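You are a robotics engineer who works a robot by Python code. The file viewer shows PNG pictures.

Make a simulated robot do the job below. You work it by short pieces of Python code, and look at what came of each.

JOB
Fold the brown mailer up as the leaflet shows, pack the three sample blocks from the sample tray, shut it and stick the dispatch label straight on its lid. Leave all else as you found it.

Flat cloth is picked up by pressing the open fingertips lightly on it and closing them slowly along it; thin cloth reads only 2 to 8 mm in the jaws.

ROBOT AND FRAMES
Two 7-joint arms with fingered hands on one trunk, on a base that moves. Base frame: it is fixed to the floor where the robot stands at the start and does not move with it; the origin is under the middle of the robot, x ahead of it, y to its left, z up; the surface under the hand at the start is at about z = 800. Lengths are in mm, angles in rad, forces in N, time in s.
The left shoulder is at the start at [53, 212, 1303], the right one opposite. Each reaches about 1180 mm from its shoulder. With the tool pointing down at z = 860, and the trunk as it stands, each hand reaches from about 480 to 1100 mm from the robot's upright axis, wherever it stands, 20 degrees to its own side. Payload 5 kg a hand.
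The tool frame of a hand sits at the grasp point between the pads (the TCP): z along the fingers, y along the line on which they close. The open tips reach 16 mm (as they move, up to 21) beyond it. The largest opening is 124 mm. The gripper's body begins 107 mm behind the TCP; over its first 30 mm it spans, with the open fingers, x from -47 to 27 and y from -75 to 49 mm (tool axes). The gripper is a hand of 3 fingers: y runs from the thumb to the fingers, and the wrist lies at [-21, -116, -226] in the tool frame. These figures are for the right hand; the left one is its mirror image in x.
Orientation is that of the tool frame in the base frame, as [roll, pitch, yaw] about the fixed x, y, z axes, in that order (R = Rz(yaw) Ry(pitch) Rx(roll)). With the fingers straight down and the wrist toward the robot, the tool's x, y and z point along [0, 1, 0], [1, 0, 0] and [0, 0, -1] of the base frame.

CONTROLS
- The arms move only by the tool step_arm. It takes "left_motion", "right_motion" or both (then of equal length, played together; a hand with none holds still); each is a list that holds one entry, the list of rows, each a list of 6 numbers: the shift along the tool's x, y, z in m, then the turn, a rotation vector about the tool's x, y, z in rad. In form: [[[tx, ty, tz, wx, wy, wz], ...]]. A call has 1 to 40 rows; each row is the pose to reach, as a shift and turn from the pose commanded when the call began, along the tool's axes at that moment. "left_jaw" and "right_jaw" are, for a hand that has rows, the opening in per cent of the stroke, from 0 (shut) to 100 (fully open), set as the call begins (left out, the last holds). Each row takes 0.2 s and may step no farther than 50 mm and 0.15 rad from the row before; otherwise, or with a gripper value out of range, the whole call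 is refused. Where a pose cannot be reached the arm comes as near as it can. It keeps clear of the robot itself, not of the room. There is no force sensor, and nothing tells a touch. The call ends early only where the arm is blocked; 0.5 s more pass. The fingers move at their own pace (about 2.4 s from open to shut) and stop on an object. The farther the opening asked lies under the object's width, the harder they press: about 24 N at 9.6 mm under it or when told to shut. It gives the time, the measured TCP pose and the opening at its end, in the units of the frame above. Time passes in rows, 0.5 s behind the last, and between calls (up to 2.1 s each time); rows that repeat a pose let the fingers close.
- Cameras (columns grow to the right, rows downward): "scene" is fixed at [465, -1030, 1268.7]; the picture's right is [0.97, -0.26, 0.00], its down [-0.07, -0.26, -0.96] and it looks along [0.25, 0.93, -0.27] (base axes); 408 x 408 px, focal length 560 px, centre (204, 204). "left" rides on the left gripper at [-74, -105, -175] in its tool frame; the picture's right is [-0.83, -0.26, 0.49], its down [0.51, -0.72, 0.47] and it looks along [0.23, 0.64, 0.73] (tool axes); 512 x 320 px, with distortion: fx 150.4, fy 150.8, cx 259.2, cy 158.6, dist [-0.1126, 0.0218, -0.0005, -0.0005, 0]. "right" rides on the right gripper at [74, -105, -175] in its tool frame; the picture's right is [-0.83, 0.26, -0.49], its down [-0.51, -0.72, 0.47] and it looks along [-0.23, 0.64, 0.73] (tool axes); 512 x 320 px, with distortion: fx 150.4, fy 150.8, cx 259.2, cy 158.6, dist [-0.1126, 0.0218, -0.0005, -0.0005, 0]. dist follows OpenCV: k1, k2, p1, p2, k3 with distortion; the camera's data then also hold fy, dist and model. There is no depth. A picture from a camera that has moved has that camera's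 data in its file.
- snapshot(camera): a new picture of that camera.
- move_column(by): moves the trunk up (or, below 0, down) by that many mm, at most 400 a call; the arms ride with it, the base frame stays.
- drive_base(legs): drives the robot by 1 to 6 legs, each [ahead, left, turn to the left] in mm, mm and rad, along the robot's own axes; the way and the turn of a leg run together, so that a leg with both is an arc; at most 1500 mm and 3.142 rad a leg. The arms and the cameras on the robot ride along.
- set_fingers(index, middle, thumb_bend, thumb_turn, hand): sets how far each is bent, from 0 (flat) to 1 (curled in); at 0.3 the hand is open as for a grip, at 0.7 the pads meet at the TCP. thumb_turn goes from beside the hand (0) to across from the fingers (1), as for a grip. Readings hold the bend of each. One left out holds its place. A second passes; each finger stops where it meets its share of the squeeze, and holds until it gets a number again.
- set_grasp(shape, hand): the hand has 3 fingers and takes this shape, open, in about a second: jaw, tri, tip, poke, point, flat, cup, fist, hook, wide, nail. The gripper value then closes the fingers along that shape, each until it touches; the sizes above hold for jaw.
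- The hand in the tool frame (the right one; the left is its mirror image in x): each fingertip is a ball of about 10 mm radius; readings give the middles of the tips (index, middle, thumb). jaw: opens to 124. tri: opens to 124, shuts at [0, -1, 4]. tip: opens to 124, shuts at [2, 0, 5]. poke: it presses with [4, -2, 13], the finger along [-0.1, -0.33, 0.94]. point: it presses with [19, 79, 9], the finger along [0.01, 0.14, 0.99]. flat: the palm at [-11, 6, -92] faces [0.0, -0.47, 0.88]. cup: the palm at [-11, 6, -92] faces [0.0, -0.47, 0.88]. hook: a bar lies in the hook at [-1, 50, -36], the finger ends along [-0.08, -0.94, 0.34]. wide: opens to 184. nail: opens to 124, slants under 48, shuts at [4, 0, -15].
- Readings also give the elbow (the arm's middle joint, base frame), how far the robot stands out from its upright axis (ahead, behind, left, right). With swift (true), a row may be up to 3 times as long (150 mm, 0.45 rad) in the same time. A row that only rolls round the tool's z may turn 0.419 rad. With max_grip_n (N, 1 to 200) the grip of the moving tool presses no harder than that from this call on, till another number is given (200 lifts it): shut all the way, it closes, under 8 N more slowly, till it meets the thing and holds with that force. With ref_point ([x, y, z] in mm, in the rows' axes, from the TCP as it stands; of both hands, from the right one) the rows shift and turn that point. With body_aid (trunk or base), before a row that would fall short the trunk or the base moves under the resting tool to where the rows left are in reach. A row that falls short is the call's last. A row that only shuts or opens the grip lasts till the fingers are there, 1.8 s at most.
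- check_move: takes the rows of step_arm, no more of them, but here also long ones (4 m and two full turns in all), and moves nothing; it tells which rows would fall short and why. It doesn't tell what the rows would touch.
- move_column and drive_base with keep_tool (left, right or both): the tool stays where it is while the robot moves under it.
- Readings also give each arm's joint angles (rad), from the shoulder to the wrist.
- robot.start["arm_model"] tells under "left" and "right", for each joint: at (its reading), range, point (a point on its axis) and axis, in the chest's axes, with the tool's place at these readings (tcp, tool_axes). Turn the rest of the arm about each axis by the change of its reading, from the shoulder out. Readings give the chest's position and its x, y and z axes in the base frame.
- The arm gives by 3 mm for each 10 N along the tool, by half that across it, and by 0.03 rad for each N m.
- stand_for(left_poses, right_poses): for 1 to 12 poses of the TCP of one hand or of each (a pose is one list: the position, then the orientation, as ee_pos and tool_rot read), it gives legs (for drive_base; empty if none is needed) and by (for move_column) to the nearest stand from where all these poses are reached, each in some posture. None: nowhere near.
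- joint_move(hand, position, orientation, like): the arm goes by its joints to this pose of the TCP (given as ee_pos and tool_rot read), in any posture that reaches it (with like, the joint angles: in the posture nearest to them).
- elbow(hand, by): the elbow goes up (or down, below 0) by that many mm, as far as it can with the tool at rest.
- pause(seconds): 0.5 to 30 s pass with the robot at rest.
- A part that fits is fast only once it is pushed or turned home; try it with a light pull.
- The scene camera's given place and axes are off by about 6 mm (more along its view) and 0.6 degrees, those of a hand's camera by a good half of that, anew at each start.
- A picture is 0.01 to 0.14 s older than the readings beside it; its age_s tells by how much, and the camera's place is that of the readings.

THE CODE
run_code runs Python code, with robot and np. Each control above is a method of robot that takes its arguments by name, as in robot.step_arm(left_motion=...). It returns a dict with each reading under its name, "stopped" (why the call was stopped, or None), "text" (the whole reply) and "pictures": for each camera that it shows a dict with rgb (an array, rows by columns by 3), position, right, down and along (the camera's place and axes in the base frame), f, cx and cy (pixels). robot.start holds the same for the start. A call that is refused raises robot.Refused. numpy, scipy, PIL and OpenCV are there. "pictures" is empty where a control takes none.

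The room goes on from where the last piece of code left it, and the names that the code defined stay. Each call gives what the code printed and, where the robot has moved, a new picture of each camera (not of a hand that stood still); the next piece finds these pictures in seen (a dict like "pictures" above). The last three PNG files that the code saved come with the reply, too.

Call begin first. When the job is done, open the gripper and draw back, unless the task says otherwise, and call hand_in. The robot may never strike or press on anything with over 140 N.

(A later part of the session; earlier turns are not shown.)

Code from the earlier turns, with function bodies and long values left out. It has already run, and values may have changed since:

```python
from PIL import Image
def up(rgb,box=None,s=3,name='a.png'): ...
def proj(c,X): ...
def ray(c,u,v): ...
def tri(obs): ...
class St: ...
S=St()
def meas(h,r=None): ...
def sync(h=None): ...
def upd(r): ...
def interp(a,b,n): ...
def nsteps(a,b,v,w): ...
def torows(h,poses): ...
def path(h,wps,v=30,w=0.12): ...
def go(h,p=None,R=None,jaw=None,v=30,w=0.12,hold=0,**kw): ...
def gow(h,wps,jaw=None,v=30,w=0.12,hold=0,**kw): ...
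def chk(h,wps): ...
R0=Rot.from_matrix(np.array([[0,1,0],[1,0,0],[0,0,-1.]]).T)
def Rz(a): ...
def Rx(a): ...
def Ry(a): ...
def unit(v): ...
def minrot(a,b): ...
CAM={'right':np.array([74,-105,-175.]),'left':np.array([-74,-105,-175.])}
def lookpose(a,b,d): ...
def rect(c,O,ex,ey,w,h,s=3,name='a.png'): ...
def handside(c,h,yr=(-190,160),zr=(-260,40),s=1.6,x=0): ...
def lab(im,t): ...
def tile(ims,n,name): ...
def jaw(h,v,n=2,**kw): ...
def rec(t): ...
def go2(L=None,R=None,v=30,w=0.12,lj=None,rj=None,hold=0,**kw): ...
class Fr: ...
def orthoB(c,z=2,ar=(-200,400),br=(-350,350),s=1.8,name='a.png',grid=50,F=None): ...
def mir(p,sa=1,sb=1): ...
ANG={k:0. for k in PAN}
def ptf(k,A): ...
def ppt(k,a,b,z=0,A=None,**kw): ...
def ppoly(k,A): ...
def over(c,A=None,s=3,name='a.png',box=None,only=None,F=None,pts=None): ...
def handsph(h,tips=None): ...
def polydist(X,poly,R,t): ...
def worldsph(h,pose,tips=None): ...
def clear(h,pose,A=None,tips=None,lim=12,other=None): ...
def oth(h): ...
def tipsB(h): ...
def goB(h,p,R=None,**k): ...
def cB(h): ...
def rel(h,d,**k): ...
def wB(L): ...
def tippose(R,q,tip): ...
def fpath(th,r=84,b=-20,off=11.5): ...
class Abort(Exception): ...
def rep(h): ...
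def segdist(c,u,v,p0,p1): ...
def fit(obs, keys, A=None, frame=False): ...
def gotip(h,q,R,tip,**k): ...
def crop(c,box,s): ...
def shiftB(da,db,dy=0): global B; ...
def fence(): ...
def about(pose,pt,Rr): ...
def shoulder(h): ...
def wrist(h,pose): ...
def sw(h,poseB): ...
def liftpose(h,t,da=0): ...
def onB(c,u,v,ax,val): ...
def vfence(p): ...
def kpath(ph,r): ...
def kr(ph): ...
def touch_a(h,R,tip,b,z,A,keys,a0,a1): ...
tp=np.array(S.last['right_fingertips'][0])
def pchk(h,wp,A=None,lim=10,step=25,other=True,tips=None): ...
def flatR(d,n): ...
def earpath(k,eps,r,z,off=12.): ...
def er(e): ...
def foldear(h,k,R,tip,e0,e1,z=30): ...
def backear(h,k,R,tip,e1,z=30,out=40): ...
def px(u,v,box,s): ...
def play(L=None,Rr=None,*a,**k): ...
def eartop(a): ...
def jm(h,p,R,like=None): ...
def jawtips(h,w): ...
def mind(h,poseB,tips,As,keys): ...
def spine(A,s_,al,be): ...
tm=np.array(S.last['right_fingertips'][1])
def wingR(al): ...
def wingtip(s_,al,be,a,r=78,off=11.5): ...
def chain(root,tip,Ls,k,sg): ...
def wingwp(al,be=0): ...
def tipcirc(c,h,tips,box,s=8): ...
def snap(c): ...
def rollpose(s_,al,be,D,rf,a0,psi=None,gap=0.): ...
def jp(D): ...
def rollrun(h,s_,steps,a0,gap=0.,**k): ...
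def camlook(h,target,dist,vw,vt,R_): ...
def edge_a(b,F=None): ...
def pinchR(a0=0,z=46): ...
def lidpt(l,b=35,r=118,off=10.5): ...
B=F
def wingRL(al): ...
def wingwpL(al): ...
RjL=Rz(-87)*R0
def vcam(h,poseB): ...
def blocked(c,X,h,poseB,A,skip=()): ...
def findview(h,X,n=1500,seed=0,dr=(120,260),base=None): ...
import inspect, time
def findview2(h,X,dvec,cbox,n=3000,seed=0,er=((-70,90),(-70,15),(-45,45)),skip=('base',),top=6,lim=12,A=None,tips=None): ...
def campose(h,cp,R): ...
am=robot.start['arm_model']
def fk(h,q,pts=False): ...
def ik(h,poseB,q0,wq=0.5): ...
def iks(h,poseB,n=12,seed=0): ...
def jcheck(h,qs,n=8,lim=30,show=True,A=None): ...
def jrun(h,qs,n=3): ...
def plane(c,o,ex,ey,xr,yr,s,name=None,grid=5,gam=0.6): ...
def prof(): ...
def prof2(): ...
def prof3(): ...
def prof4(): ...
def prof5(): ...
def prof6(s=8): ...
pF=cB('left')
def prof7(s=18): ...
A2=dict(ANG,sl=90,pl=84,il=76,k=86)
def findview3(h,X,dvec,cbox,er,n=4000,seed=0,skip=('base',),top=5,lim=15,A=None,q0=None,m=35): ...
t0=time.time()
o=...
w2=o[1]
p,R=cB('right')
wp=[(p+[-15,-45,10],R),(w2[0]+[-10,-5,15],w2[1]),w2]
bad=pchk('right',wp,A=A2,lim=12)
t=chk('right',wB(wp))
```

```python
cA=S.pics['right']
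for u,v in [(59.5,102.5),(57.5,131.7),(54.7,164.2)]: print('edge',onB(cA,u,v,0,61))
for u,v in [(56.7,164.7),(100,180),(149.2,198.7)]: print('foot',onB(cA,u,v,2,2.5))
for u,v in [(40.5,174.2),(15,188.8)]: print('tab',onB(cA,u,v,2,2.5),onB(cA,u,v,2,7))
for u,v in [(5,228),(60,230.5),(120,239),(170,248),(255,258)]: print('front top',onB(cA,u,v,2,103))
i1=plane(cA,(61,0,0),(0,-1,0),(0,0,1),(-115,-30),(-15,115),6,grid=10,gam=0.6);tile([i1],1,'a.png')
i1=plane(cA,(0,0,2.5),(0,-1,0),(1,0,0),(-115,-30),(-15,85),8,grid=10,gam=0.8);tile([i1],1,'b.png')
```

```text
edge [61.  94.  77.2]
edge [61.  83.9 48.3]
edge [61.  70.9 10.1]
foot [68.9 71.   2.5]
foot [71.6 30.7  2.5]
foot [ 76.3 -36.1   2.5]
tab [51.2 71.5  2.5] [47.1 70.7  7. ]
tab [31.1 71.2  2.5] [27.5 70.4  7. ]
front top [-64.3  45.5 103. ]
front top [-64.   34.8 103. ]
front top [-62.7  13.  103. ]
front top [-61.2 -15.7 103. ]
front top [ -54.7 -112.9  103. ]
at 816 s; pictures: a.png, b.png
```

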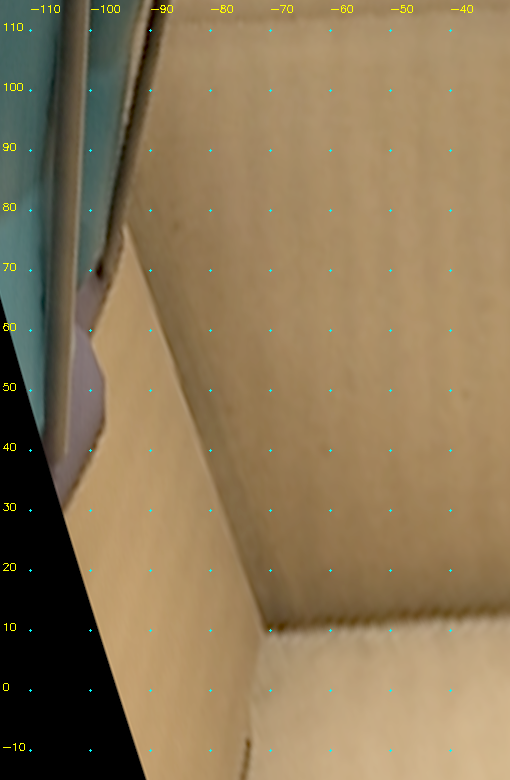

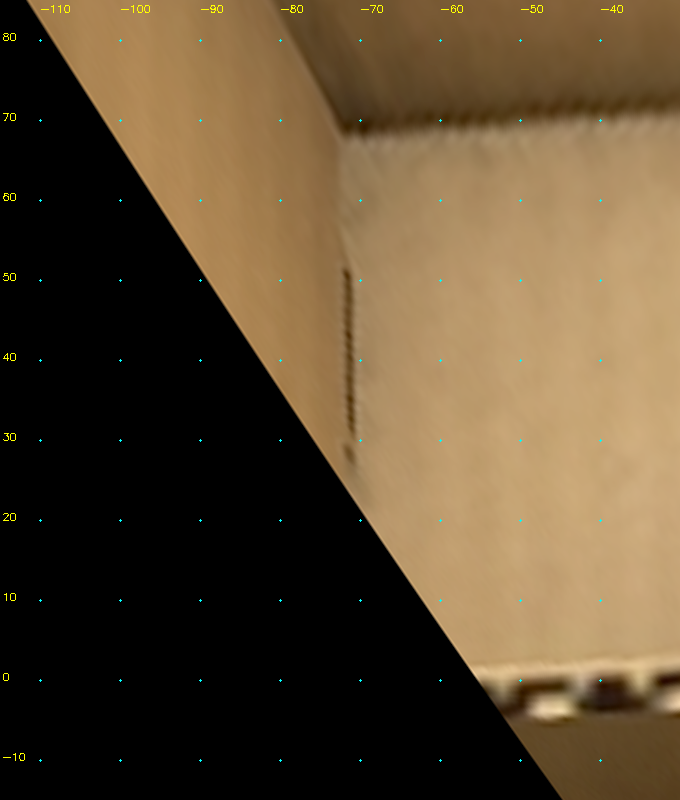

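```python
im=crop(cA,(140,150,280,280),7);Image.fromarray((255*(im/255.)**0.6).astype(np.uint8)).save('a.png')
for u,v in [(163,203),(228,174),(259,256),(163,247)]: print(onB(cA,u,v,2,108),onB(cA,u,v,2,35))
```

```text
[-32.5  -4.3 108. ] [ 45.  -42.3  35. ]
[  86.9 -108.3  108. ] [ 270.8 -238.8   35. ]
[ -55.2 -113.5  108. ] [   2.1 -248.8   35. ]
[-64.9  -8.1 108. ] [-16.1 -49.6  35. ]
at 816 s; pictures: a.png
```

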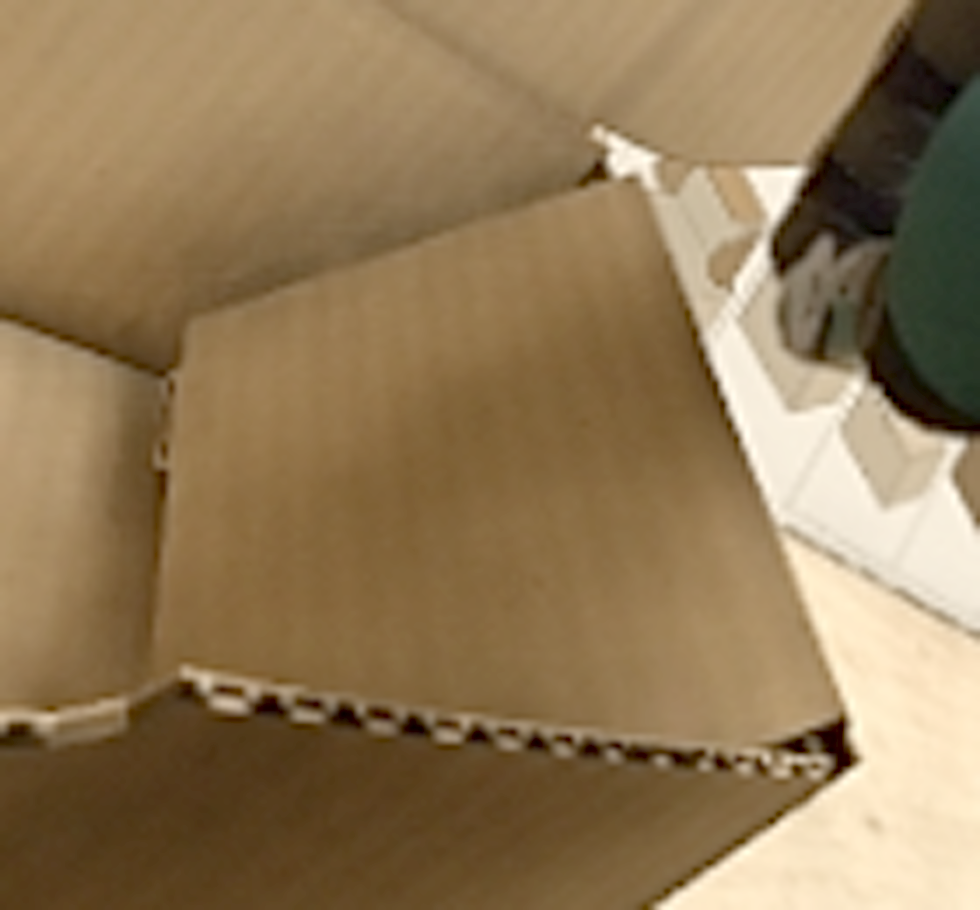

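```python
A2.update(pr=58,ir=77)
snap('scene');snap('left')
i1=over(S.pics['scene'],A2,7,None,box=(90,110,230,290),only=['sr','f','lid','dr','t','k'])
Image.fromarray(i1).save('a.png')
i2=over(S.pics['left'],A2,6,None,box=(130,80,320,250),only=['sl','f','base','sr','pr','dl'])
Image.fromarray(i2).save('b.png')
```

```text
at 816 s; pictures: a.png, b.png
```

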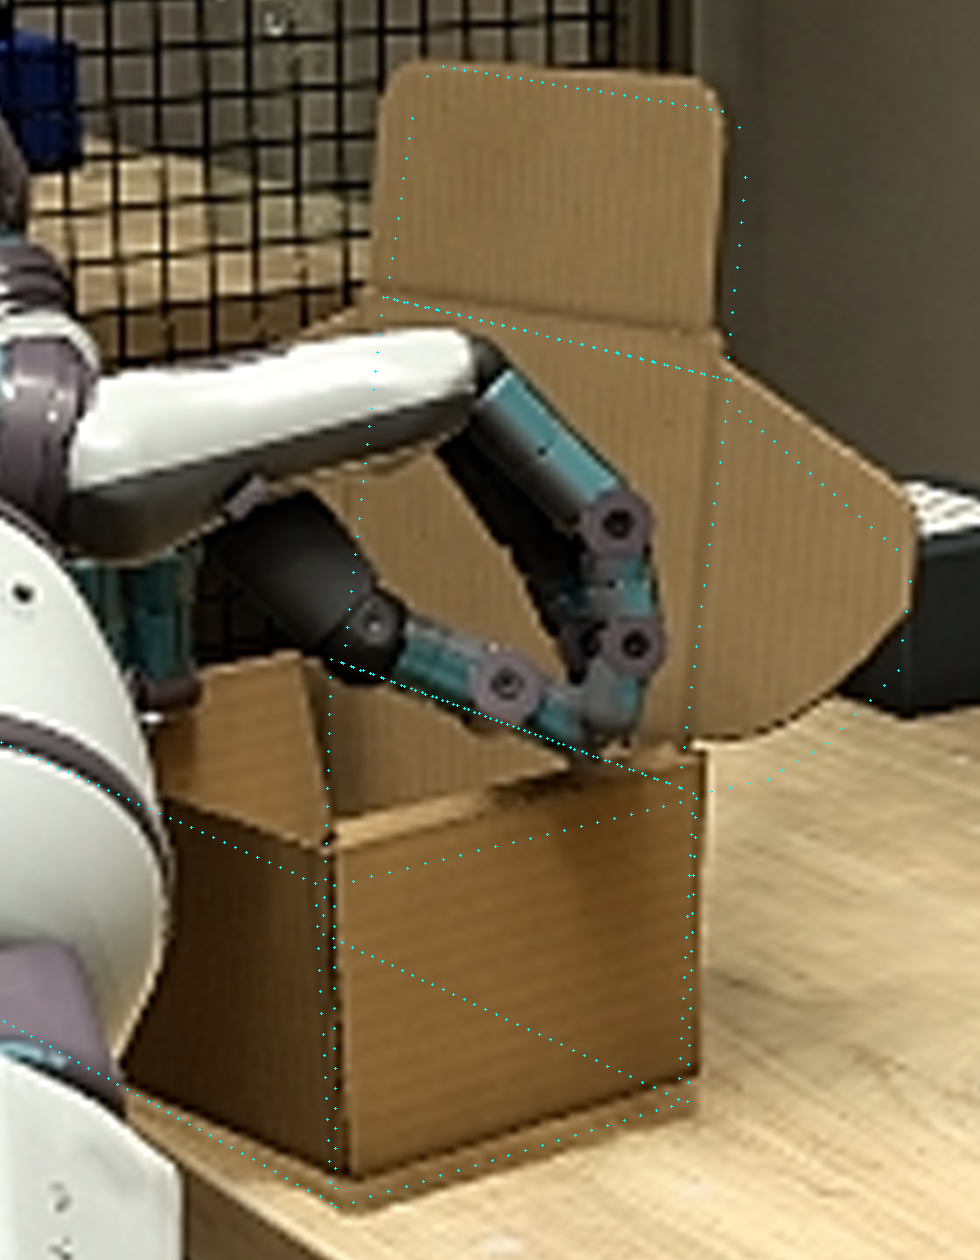

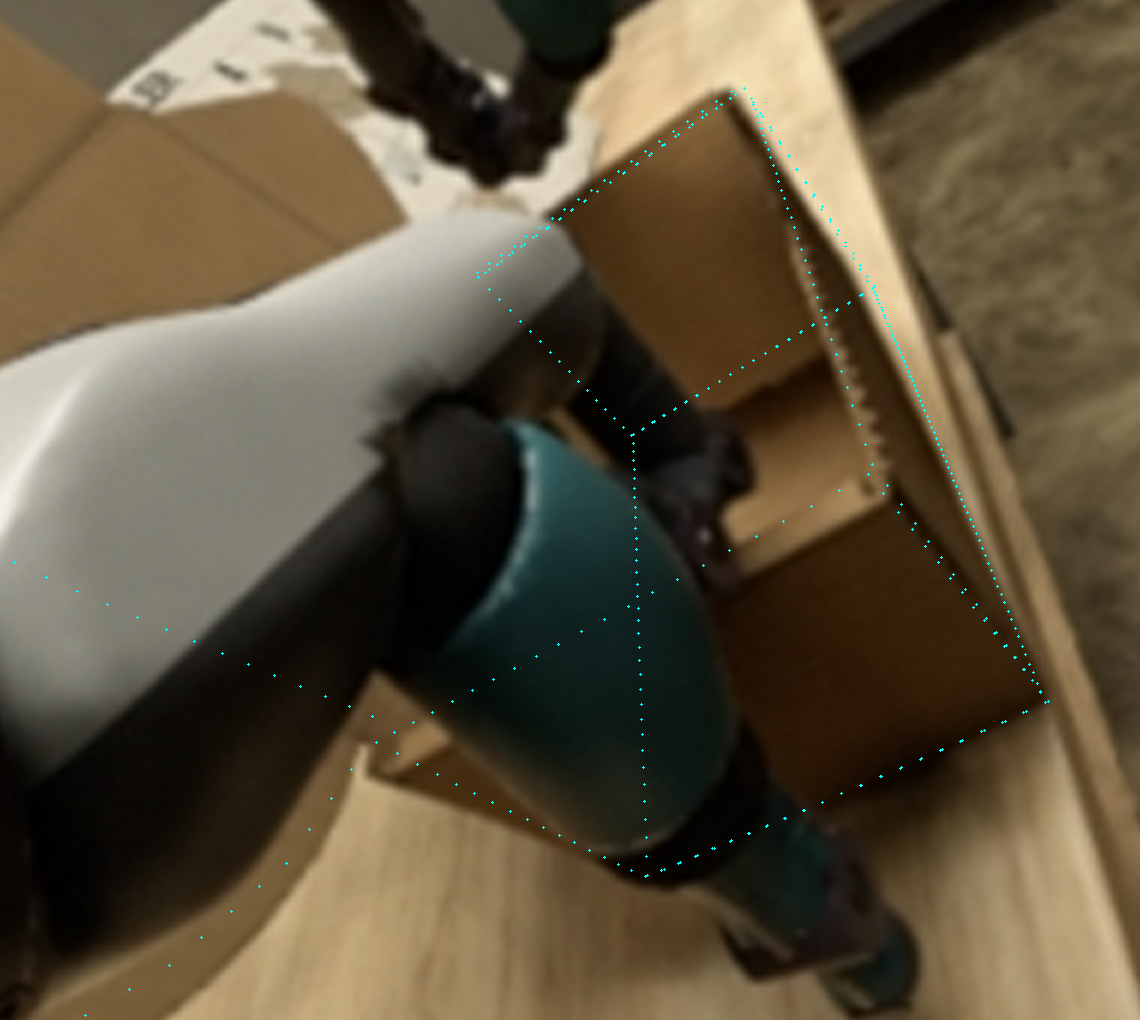

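```python
goB('left',pF[0]+[0,-14,-27],pF[1],v=1.5,tol=18)
A2.update(pl=88,il=76)
TP=[[19,78,0],[-13,-8,-69],[27,21,-23]]
for yw,tl_ in [(90,5),(70,8),(50,12),(35,18)]:
    R=Rx(tl_)*Rz(yw)*R0;w_=tippose(R,(5,89,24),tp)
    print(yw,w_[0].round(),clear('right',B.pose(*w_),dict(A2,il=92),tips=TP,lim=20,other=oth('right')))
    q,e=ik('right',w_,np.array(S.last['right_joint angles']));print('   ',q.round(2),round(e,1),B.i(fk('right',q,True)[2][3]).round())
```

```text
l: B=[-19.1  97.3  66.9] err=[-0.2 -1.1  8.4] rerr=0.010 w=85.5 elbB=[-375.  475.  182.] q=[0.72, 0.93, -0.27, 1.91, 1.64, -1.3, -0.92]
90 [24. 11. 17.] {'base': (12, 'index'), 'k': (18, 'palm'), 'fl': (0, 'index'), 'kl': (-10, 'index'), 'lid': (2, 'wrist'), 'dr': (-3, 'wrist'), 't': (5, 'wrist'), 'sl': (-1, 'index'), 'pl': (13, 'index'), 'il': (-7, 'index'), 'ir': (11, 'thumb'), 'table': (14, 'index'), 'other': (-4, 'index')}
    [ 1.05 -0.04 -0.58  1.49  0.95 -1.6  -0.93] 0.0 [-327. -307.   77.]
70 [-4. 10. 13.] {'base': (12, 'index'), 'fl': (3, 'index'), 'kl': (-7, 'index'), 'sl': (1, 'index'), 'pl': (17, 'index'), 'il': (-5, 'index'), 'ir': (9, 'thumb'), 'table': (14, 'index'), 'other': (-3, 'index')}
    [ 0.99  0.11 -0.7   1.7   0.9  -1.37 -0.51] 0.0 [-363. -369.   58.]
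50 [-30.  19.   9.] {'base': (12, 'index'), 'f': (-14, 'thumb'), 'fl': (4, 'index'), 'kl': (-4, 'index'), 'sl': (5, 'index'), 'il': (-2, 'index'), 'pr': (17, 'wrist'), 'ir': (17, 'thumb'), 'table': (14, 'index'), 'other': (0, 'index')}
    [ 1.    0.26 -0.89  1.85  0.74 -1.15  0.04] 0.0 [-377. -434.   67.]
35 [-48.  32.   5.] {'base': (12, 'index'), 'f': (-13, 'thumb'), 'fl': (4, 'index'), 'kl': (-2, 'index'), 'sl': (7, 'index'), 'il': (0, 'index'), 'table': (14, 'index'), 'other': (5, 'index')}
    [ 0.99  0.31 -0.98  1.93  0.57 -1.07  0.45] 0.0 [-390. -453.   65.]
at 817 s; pictures: scene
```

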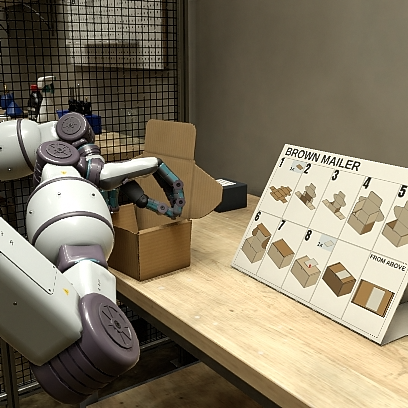

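```python
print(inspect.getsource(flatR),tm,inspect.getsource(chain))
TF=[[20,131,-24],[-15.5,131,-24],[52,-20,-60]]
for k in ['TFLAT','TIPF','FT']:
    if k in globals(): print(k,globals()[k])
for yw,tl_ in [(90,-23),(75,-22),(60,-20)]:
    R=Rx(tl_)*Rz(yw)*R0;tmid=np.array([2,131,-24.]);w_=tippose(R,(0,89,24),tmid)
    print(yw,w_[0].round(),R.apply([0,.777,.629]).round(2),(w_[0]+R.apply([-21,-116,-226])).round(),clear('right',B.pose(*w_),dict(A2,il=92),tips=TF,lim=25,other=oth('right')))
    q,e=ik('right',w_,np.array(S.last['right_joint angles']));print('   ',q.round(2),round(e,1),B.i(fk('right',q,True)[2][3]).round())
```

```text
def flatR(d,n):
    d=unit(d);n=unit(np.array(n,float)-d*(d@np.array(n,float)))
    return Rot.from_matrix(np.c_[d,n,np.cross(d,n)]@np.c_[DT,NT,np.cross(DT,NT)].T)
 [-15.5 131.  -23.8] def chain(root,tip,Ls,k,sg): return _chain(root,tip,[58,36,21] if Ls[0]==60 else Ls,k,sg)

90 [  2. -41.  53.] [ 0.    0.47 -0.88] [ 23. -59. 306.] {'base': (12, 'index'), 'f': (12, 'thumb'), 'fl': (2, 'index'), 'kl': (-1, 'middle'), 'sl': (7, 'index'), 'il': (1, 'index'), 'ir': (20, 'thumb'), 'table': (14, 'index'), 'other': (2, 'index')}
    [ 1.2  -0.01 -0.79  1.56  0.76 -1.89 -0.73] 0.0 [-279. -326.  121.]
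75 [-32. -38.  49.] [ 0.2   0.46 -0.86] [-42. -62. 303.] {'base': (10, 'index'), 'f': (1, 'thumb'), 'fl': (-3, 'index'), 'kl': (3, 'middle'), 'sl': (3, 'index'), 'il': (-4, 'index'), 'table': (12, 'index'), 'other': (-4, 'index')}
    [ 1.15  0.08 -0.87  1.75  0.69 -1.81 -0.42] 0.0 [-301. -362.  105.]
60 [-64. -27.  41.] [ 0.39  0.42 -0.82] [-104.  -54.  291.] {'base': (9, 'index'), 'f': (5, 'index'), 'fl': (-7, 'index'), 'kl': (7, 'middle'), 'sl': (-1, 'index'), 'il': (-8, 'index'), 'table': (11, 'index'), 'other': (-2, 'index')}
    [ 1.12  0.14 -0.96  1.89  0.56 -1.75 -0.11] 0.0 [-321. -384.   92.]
at 817 s; pictures: none, as the robot has not moved
```

```python
RP=Rx(-17)*Rz(82)*R0;tmid=np.array([2,131,-24.]);dP=RP.apply([0,.777,.629]);print(dP.round(2))
wA=tippose(RP,(-25,-20,165),tmid);print(wA[0],sw('right',wA))
p,R=cB('right')
wp=[(p+[-45,0,55],R),(wA[0]+[-20,0,0],RP)]
bad=pchk('right',wp,A=A2,lim=20);t=chk('right',wB(wp));print(t)
if not bad and 'every row' in t:
    gow('right',wB(wp),v=25)
    upd(robot.set_grasp(shape='flat',hand='right'));upd(robot.pause(seconds=0.8));print(S.last['right_fingertips'],tipsB('right').round())
    w_=tippose(RP,(0,89,24),tmid);print(clear('right',B.pose(*w_),dict(A2,il=92),lim=25,other=oth('right')))
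    W,r,nm=worldsph('left',meas('left'));X=B.i(W);print(X[nm==0].round().tolist())
```

```text
[ 0.11  0.55 -0.83]
[ -41.25114009 -151.33985107  180.05802001] 594
every row is in reach
right fingertips at the last pose, as now bent (base frame): [[638.0, 20.0, 974.0], [658.0, 23.0, 978.0], [647.0, 12.0, 980.0]]
r: B=[ -61.7 -150.4  180.8] err=[-0.4  1.   0.7] rerr=0.005 w=0.1 elbB=[-268. -524.  228.] q=[1.44, 0.42, -0.92, 1.95, 1.25, -1.74, -0.33]
[[16.1, 118.6, -29.9], [-14.7, 131.2, -23.9], [51.2, 68.3, -57.7]] [[ -61.  -27.  174.]
 [ -29.  -21.  166.]
 [-103.  -62.  214.]]
{'base': (13, 'middle'), 'f': (-1, 'thumb'), 'fl': (4, 'index'), 'kl': (1, 'middle'), 'sl': (9, 'middle'), 'pl': (16, 'index'), 'il': (3, 'middle'), 'table': (15, 'middle'), 'other': (-7, 'index')}
[[-30.0, 71.0, 169.0], [-30.0, 72.0, 160.0], [-30.0, 73.0, 152.0], [-29.0, 73.0, 144.0], [-29.0, 74.0, 136.0], [-29.0, 75.0, 127.0], [-29.0, 75.0, 119.0], [-29.0, 76.0, 111.0], [-29.0, 76.0, 111.0], [-29.0, 85.0, 112.0], [-29.0, 94.0, 114.0], [-29.0, 102.0, 116.0], [-29.0, 111.0, 118.0], [-29.0, 111.0, 118.0], [-29.0, 113.0, 128.0], [-29.0, 115.0, 138.0]]
at 823 s; pictures: scene, right
```

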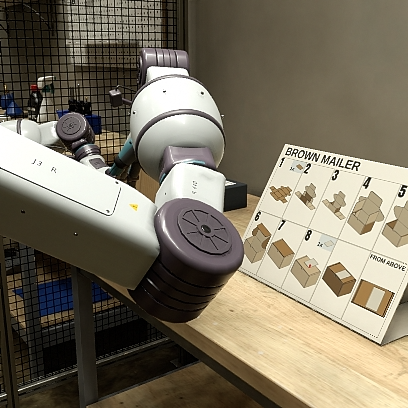

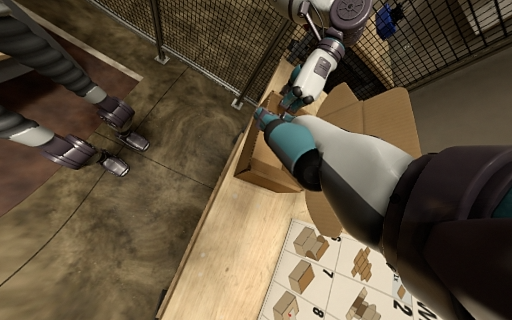

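```python
tm2=np.array([-14.7,131.2,-23.9]);A2.update(k=88)
wp=[tippose(RP,q,tm2) for q in [(22,-20,160),(22,10,80),(22,52,26)]]
pchk('right',wp,A=A2,lim=10);print(clear('right',B.pose(*wp[-1]),A2,lim=30,other=oth('right')))
gow('right',wB(wp),v=15);print(tipsB('right').round(1),rep('left'))
snap('right');snap('left');up(S.pics['right']['rgb'],(170,50,330,190),6,'a.png');up(S.pics['left']['rgb'],(200,90,330,220),6,'b.png')
```

```text
near ([-11.0, -105.0, 77.0], {'f': (7, 'thumb')})
  near ([-11.0, -91.0, 59.0], {'f': (5, 'thumb')})
  near ([-11.0, -77.0, 41.0], {'f': (4, 'thumb')})
{'base': (14, 'middle'), 'f': (4, 'thumb'), 'il': (14, 'middle'), 'pr': (29, 'thumb'), 'ir': (29, 'thumb'), 'table': (16, 'middle'), 'other': (18, 'index')}
r: B=[-10.3 -78.3  39.4] err=[ 0.5 -1.  -1.1] rerr=0.005 w=0.1 elbB=[-264. -460.  180.] q=[1.35, 0.28, -1.07, 1.7, 1.06, -1.55, -0.45]
[[ -9.7  44.9  32.4]
 [ 22.6  50.9  24.3]
 [-51.4  10.3  72.3]] l: B=[-19.1  96.9  66.8] err=[-0.3 -1.5  8.3] rerr=0.010 w=85.8 elbB=[-376.  476.  181.] q=[0.72, 0.93, -0.27, 1.91, 1.64, -1.3, -0.92]
at 826 s; pictures: scene, right, a.png, b.png
```

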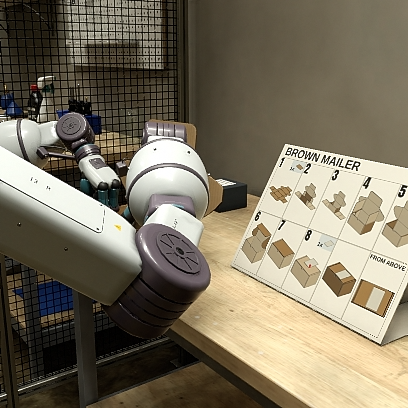

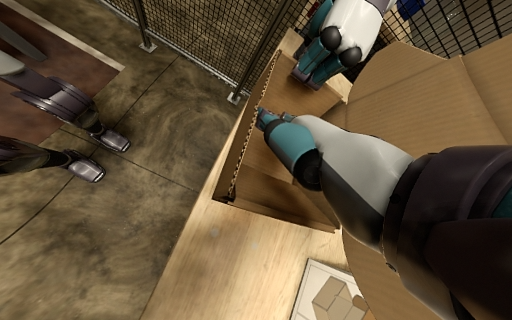

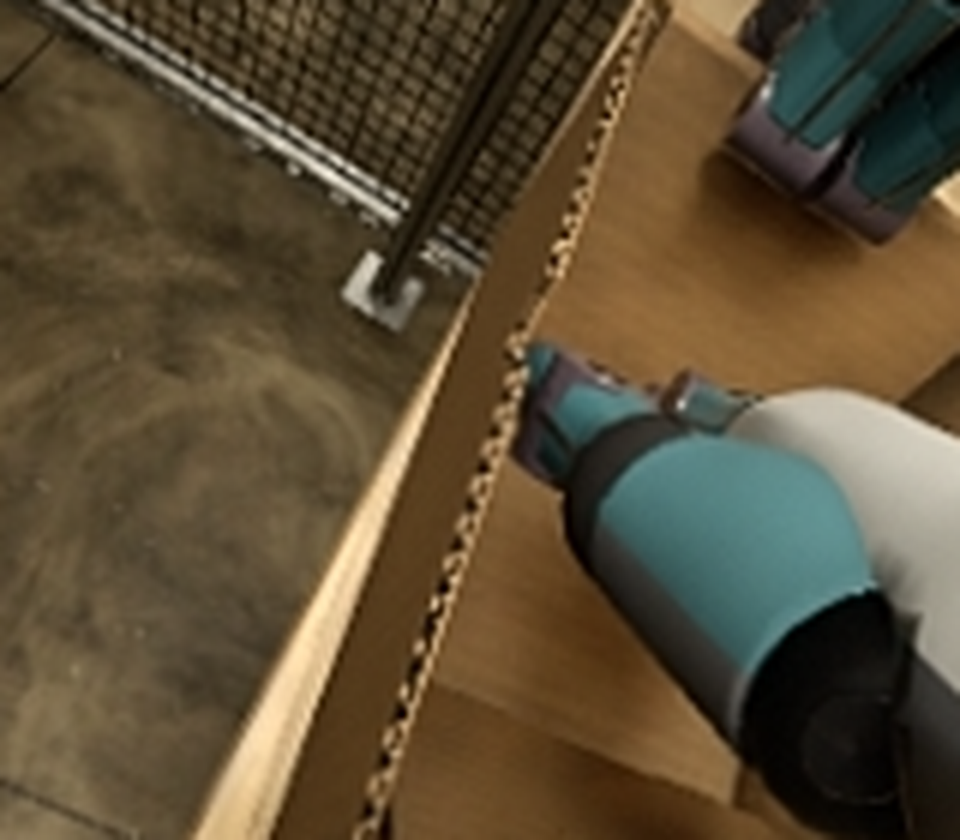

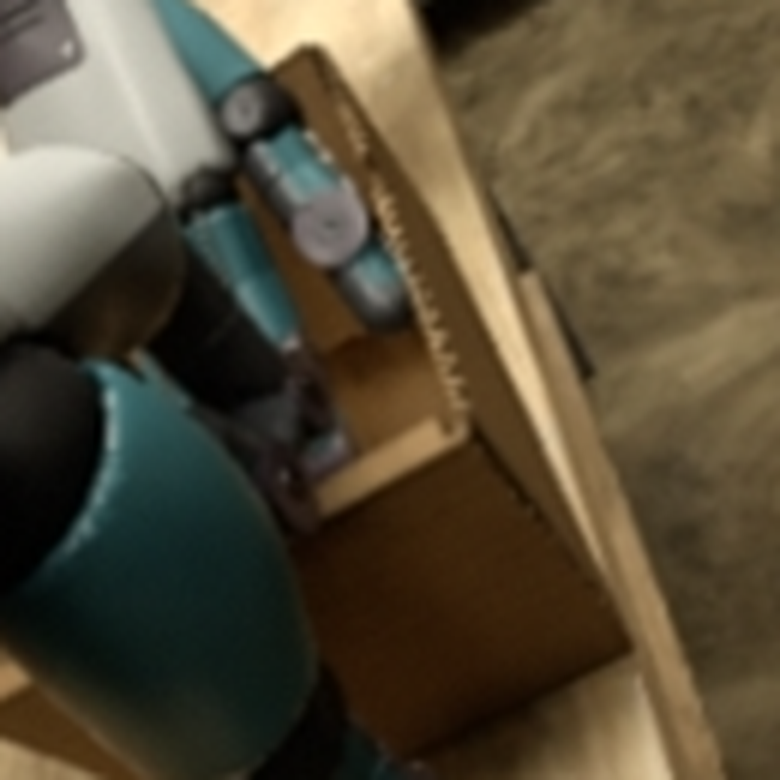

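```python
def logp(b):
    eR=B.R.inv().apply(meas('right')[0]-S.cmd['right'][0]);eL=B.R.inv().apply(meas('left')[0]-S.cmd['left'][0])
    print(b,'tip',tipsB('right')[1].round(1),'f',S.last['right_fingertips'][1],'eR',eR.round(1),'| L',B.i(meas('left')[0]).round(1),eL.round(1),S.last['left_fingertips'][1])
ims=[]
for b in [62,68,73,78,82,85,88,91]:
    gotip('right',(24,b,24),RP,tm2,v=2,quiet=True);logp(b)
    if b in (62,73,82,91):
        snap('right');ims.append(crop(S.pics['right'],(250,40,370,140),5))
    if np.linalg.norm(tipsB('right')[1]-[24,b,24])>7: break
tile(ims,2,'a.png')
```

```text
62 tip [23.9 61.9 23.3] f [-14.7, 131.2, -23.9] eR [-0.  -0.1 -0.2] | L [-19.1  96.7  66.7] [-0.2 -1.6  8.2] [14.2, -4.1, -80.4]
68 tip [24.9 66.8 24.6] f [-14.7, 131.2, -23.9] eR [ 0.7 -1.1  1.1] | L [-19.2  96.8  66.7] [-0.3 -1.6  8.2] [14.2, -4.1, -80.4]
73 tip [24.3 73.1 22.9] f [-14.7, 131.2, -23.9] eR [ 0.4  0.1 -0.6] | L [-19.2  96.8  66.7] [-0.3 -1.6  8.2] [14.2, -4.1, -80.4]
78 tip [23.9 73.7 24.5] f [-14.5, 129.1, -22.9] eR [-0.1 -2.   0.3] | L [-18.6  96.9  66.7] [ 0.3 -1.5  8.2] [14.0, -4.5, -82.0]
82 tip [24.7 80.1 24.9] f [-14.8, 130.2, -24.2] eR [ 0.1 -0.8  0.3] | L [-19.8  97.2  66.4] [-0.9 -1.2  7.9] [14.1, -4.4, -80.7]
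85 tip [26.7 82.4 24.3] f [-14.8, 130.2, -24.2] eR [ 2.1 -1.5 -0.3] | L [-19.5  97.1  64.5] [-0.6 -1.2  6. ] [14.7, -3.8, -81.9]
88 tip [25.9 86.4 23.3] f [-14.9, 131.2, -24.2] eR [ 0.7 -1.4 -1. ] | L [-19.2  98.3  64.4] [-0.3 -0.   5.9] [13.6, -3.6, -80.9]
91 tip [23.9 91.7 24.7] f [-14.0, 131.7, -25.2] eR [ 0.1 -0.1  0.1] | L [-19.1  98.2  61. ] [-0.2 -0.2  2.5] [13.6, -3.6, -80.9]
at 836 s; pictures: scene, right, left, a.png
```

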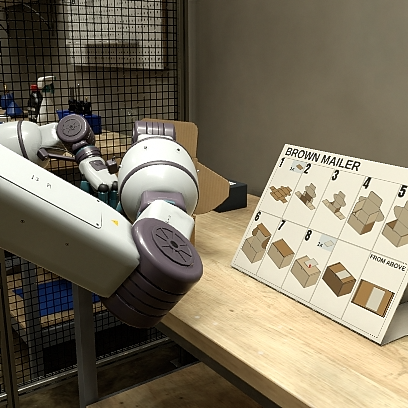

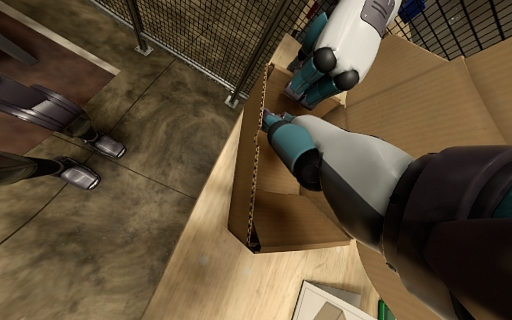

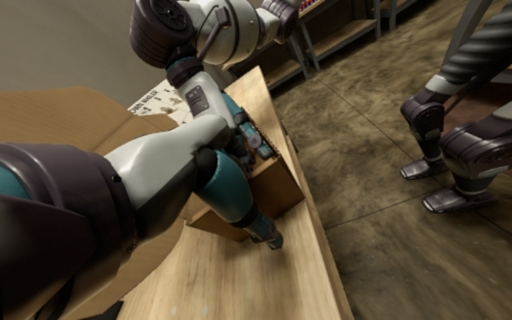

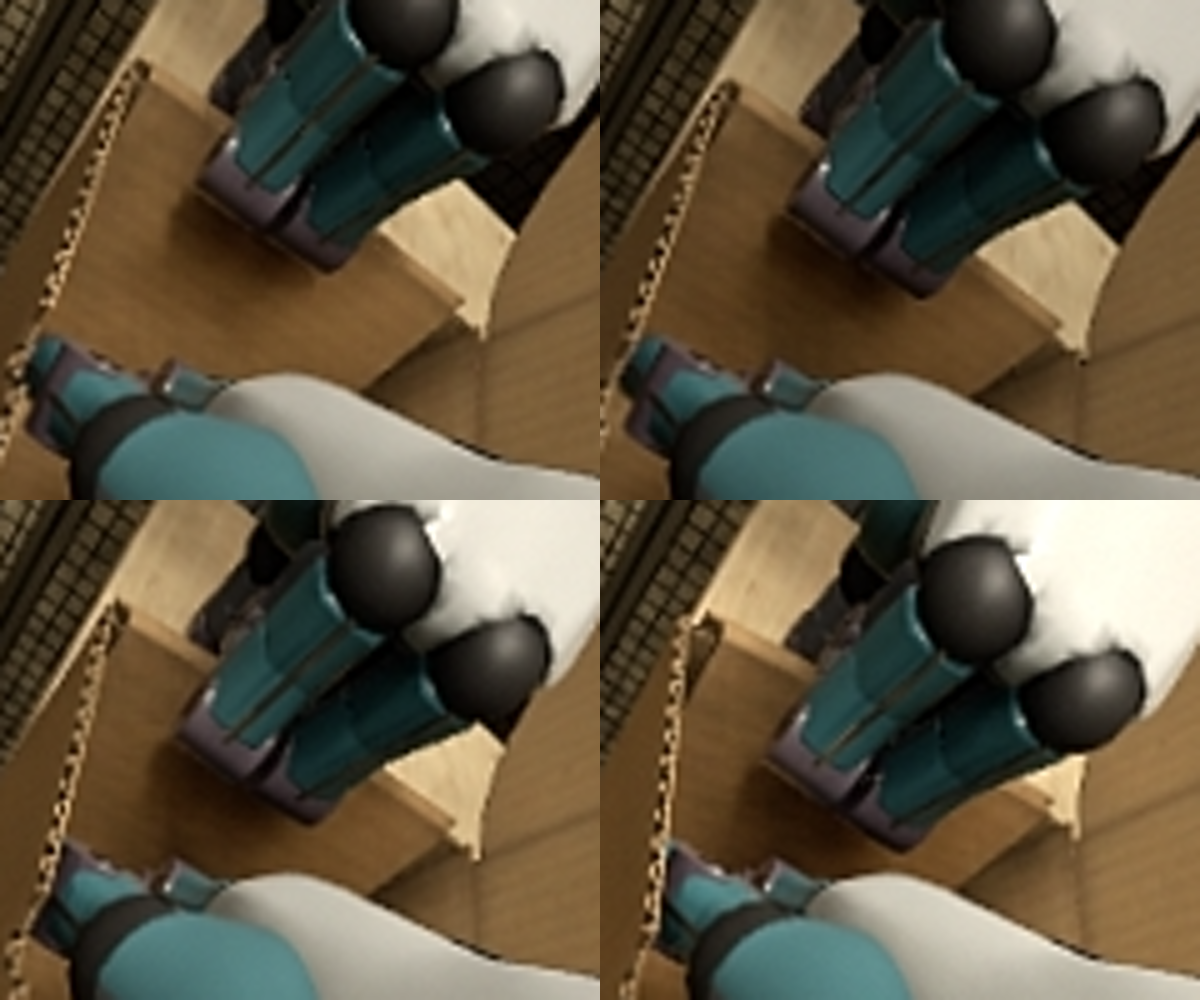

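```python
gotip('right',(30,70,28),RP,tm2,v=5,quiet=True);logp(70)
gow('right',wB([tippose(RP,q,tm2) for q in [(36,45,45),(38,10,90),(30,-15,160)]]),v=12);logp(0)
snap('right');snap('left');up(S.pics['right']['rgb'],(170,40,400,260),4,'a.png');up(S.pics['left']['rgb'],(170,90,330,250),5,'b.png')
```

```text
70 tip [30.7 67.7 29.2] f [-15.2, 130.9, -23.8] eR [ 0.3 -1.9  1.7] | L [-19.1  98.1  60.9] [-0.3 -0.3  2.4] [13.6, -3.6, -80.9]
r: B=[  -3.2 -145.9  176.1] err=[-0.4 -1.7  1.6] rerr=0.003 w=0.1 elbB=[-250. -503.  236.] q=[1.48, 0.36, -0.93, 1.78, 1.23, -1.72, -0.43]
0 tip [ 29.8 -17.  161.2] f [-15.2, 130.9, -23.8] eR [-0.4 -1.7  1.6] | L [-20.1  97.4  61. ] [-1.2 -0.9  2.5] [13.6, -3.6, -80.9]
at 841 s; pictures: scene, right, a.png, b.png
```

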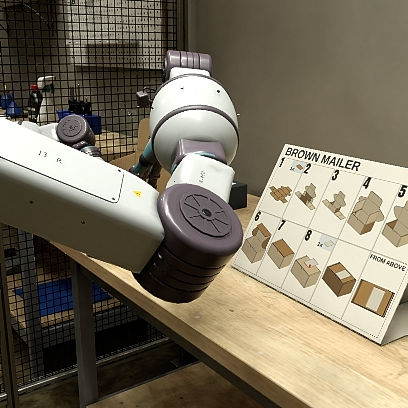

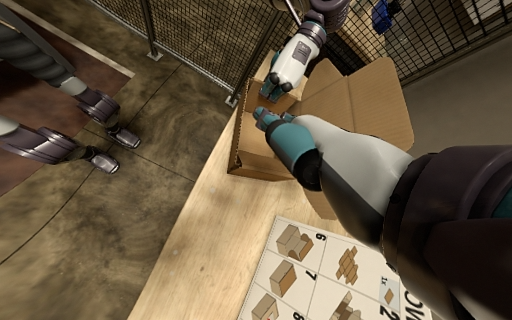

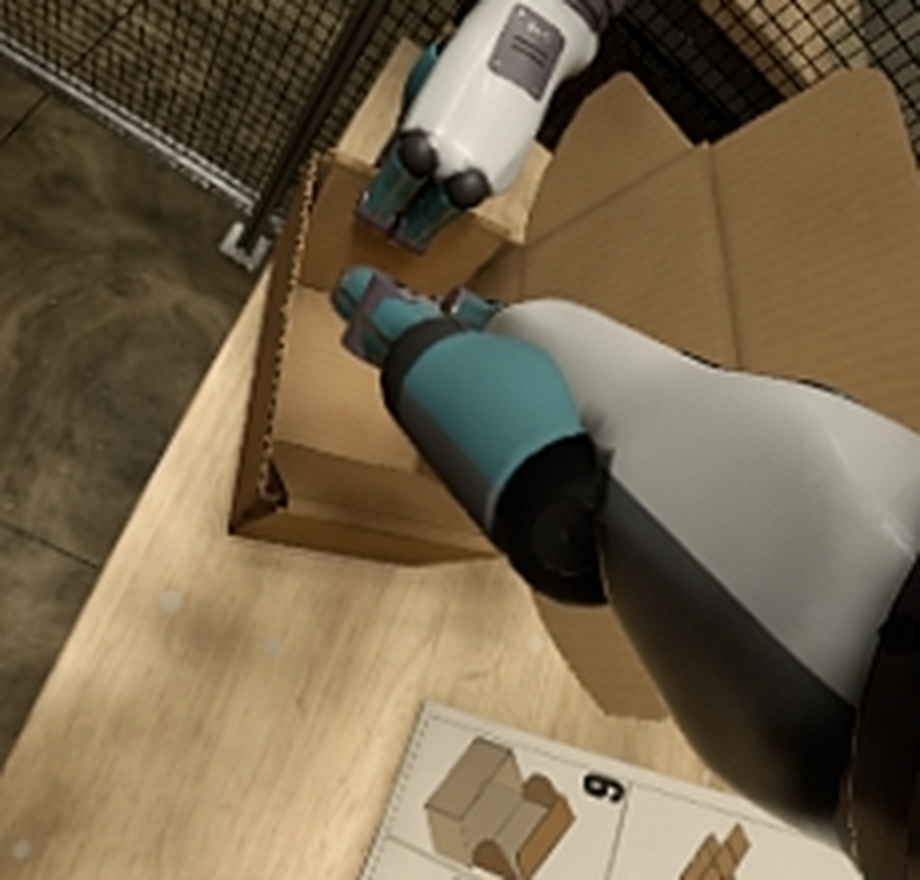

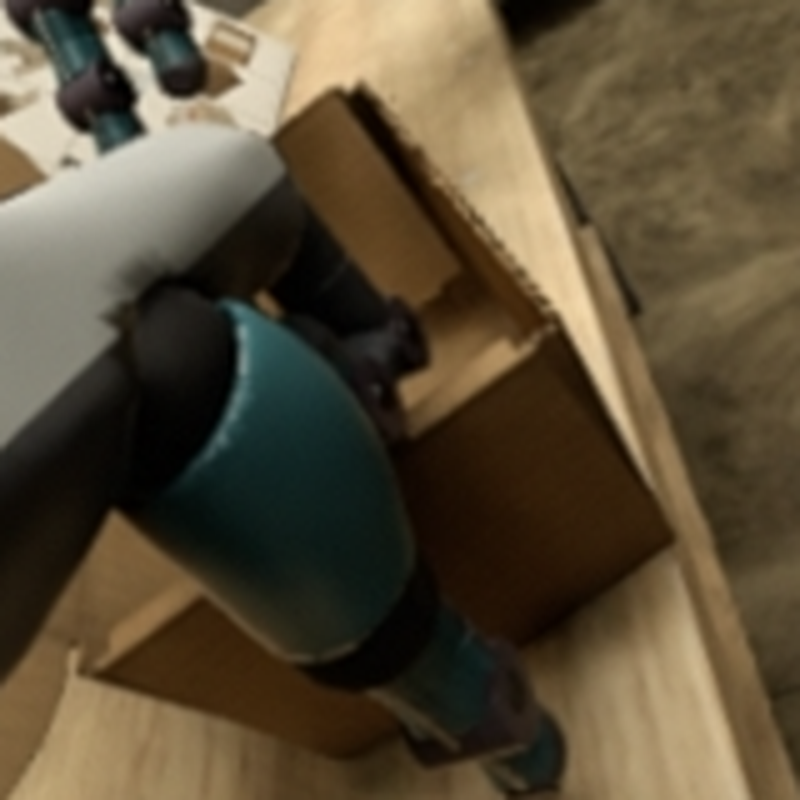

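```python
ims=[crop(S.pics['right'],(225,55,325,145),6)]
for dz in [21,14,-10]:
    goB('left',pF[0]+[0,-14,-dz],pF[1],v=3,quiet=True);snap('right');ims.append(crop(S.pics['right'],(225,55,325,145),6))
tile(ims,2,'a.png')
```

```text
at 845 s; pictures: scene, left, a.png
```

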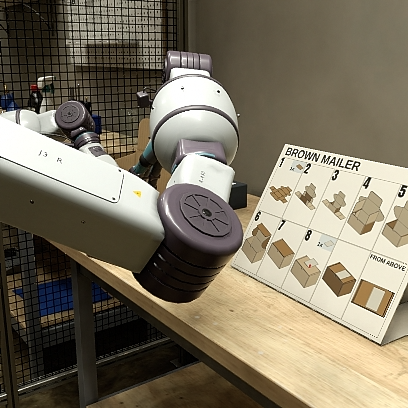

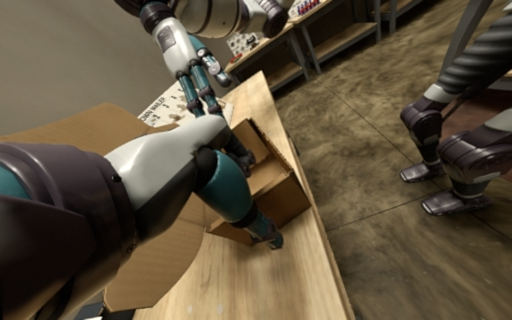

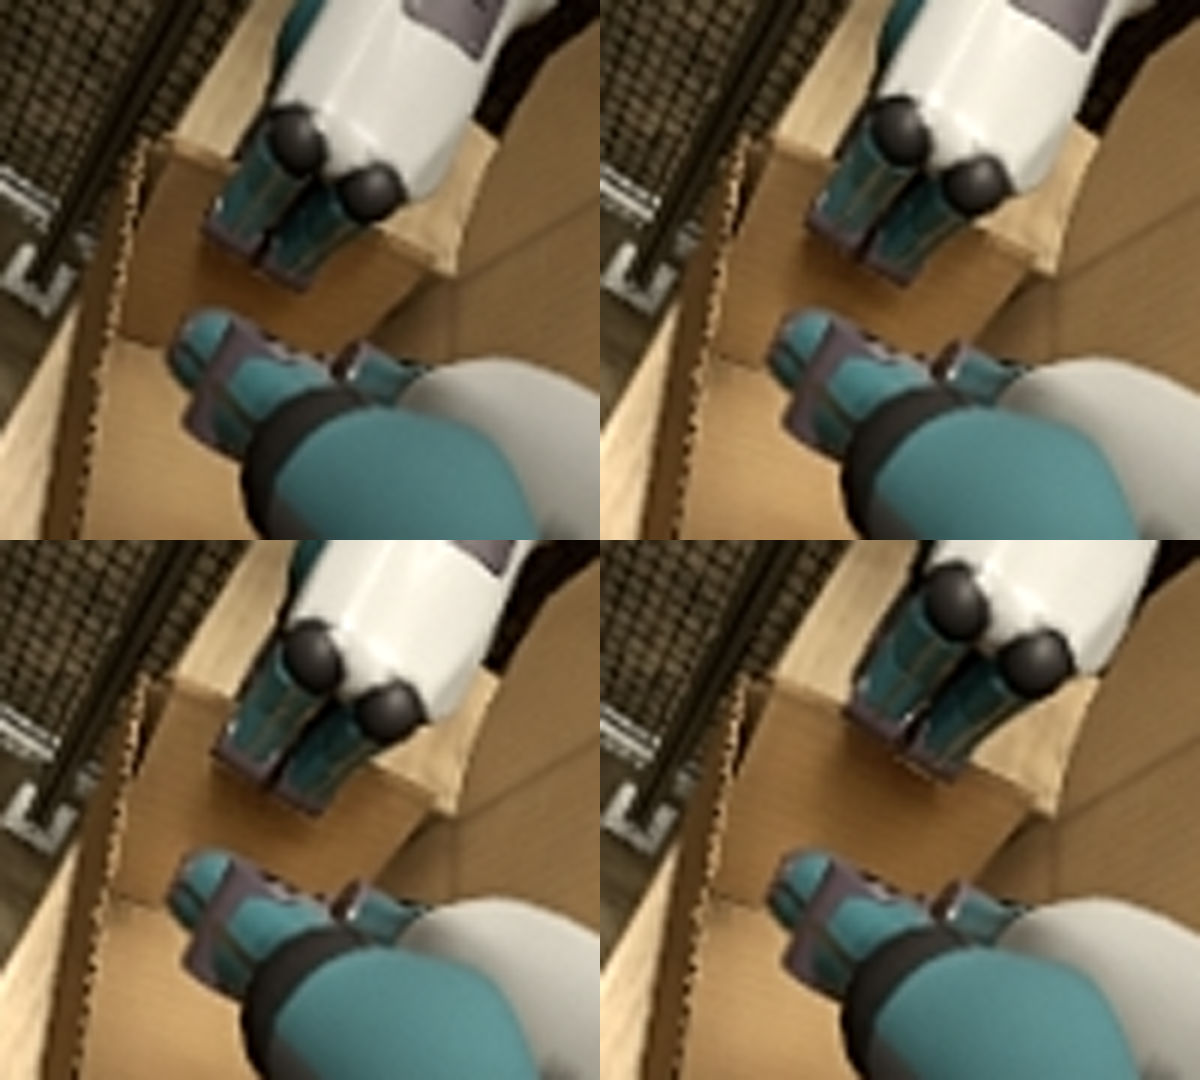

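```python
goB('left',(-30,140,190),RjL,v=20,quiet=True)
upd(robot.set_grasp(shape='jaw',hand='left'))
goB('right',(-70,-150,200),RP,v=20,quiet=True)
upd(robot.set_grasp(shape='jaw',hand='right'))
wp=[([-110,-170,210],Rz(35)*Ry(-10)*R0)]
print(chk('right',wB(wp)));gow('right',wB(wp),v=25,jaw=0,hold=3)
for c in ['scene','left','right']: snap(c)
up(S.pics['scene']['rgb'],(60,100,250,300),5,'a.png');up(S.pics['right']['rgb'],(60,60,320,260),4,'b.png');up(S.pics['left']['rgb'],(150,90,350,260),5,'c.png')
```

```text
every row is in reach
right fingertips at the last pose, as now bent (base frame): [[635.0, 46.0, 1019.0], [655.0, 34.0, 1018.0], [566.0, -78.0, 995.0]]
r: B=[-109.9 -170.5  210.2] err=[ 0.1 -0.5  0.2] rerr=0.003 w=51.0 elbB=[-385. -611.  176.] q=[1.17, 0.65, -0.75, 2.4, 0.81, -1.45, 0.48]
at 854 s; pictures: scene, right, left, a.png, b.png, c.png
```

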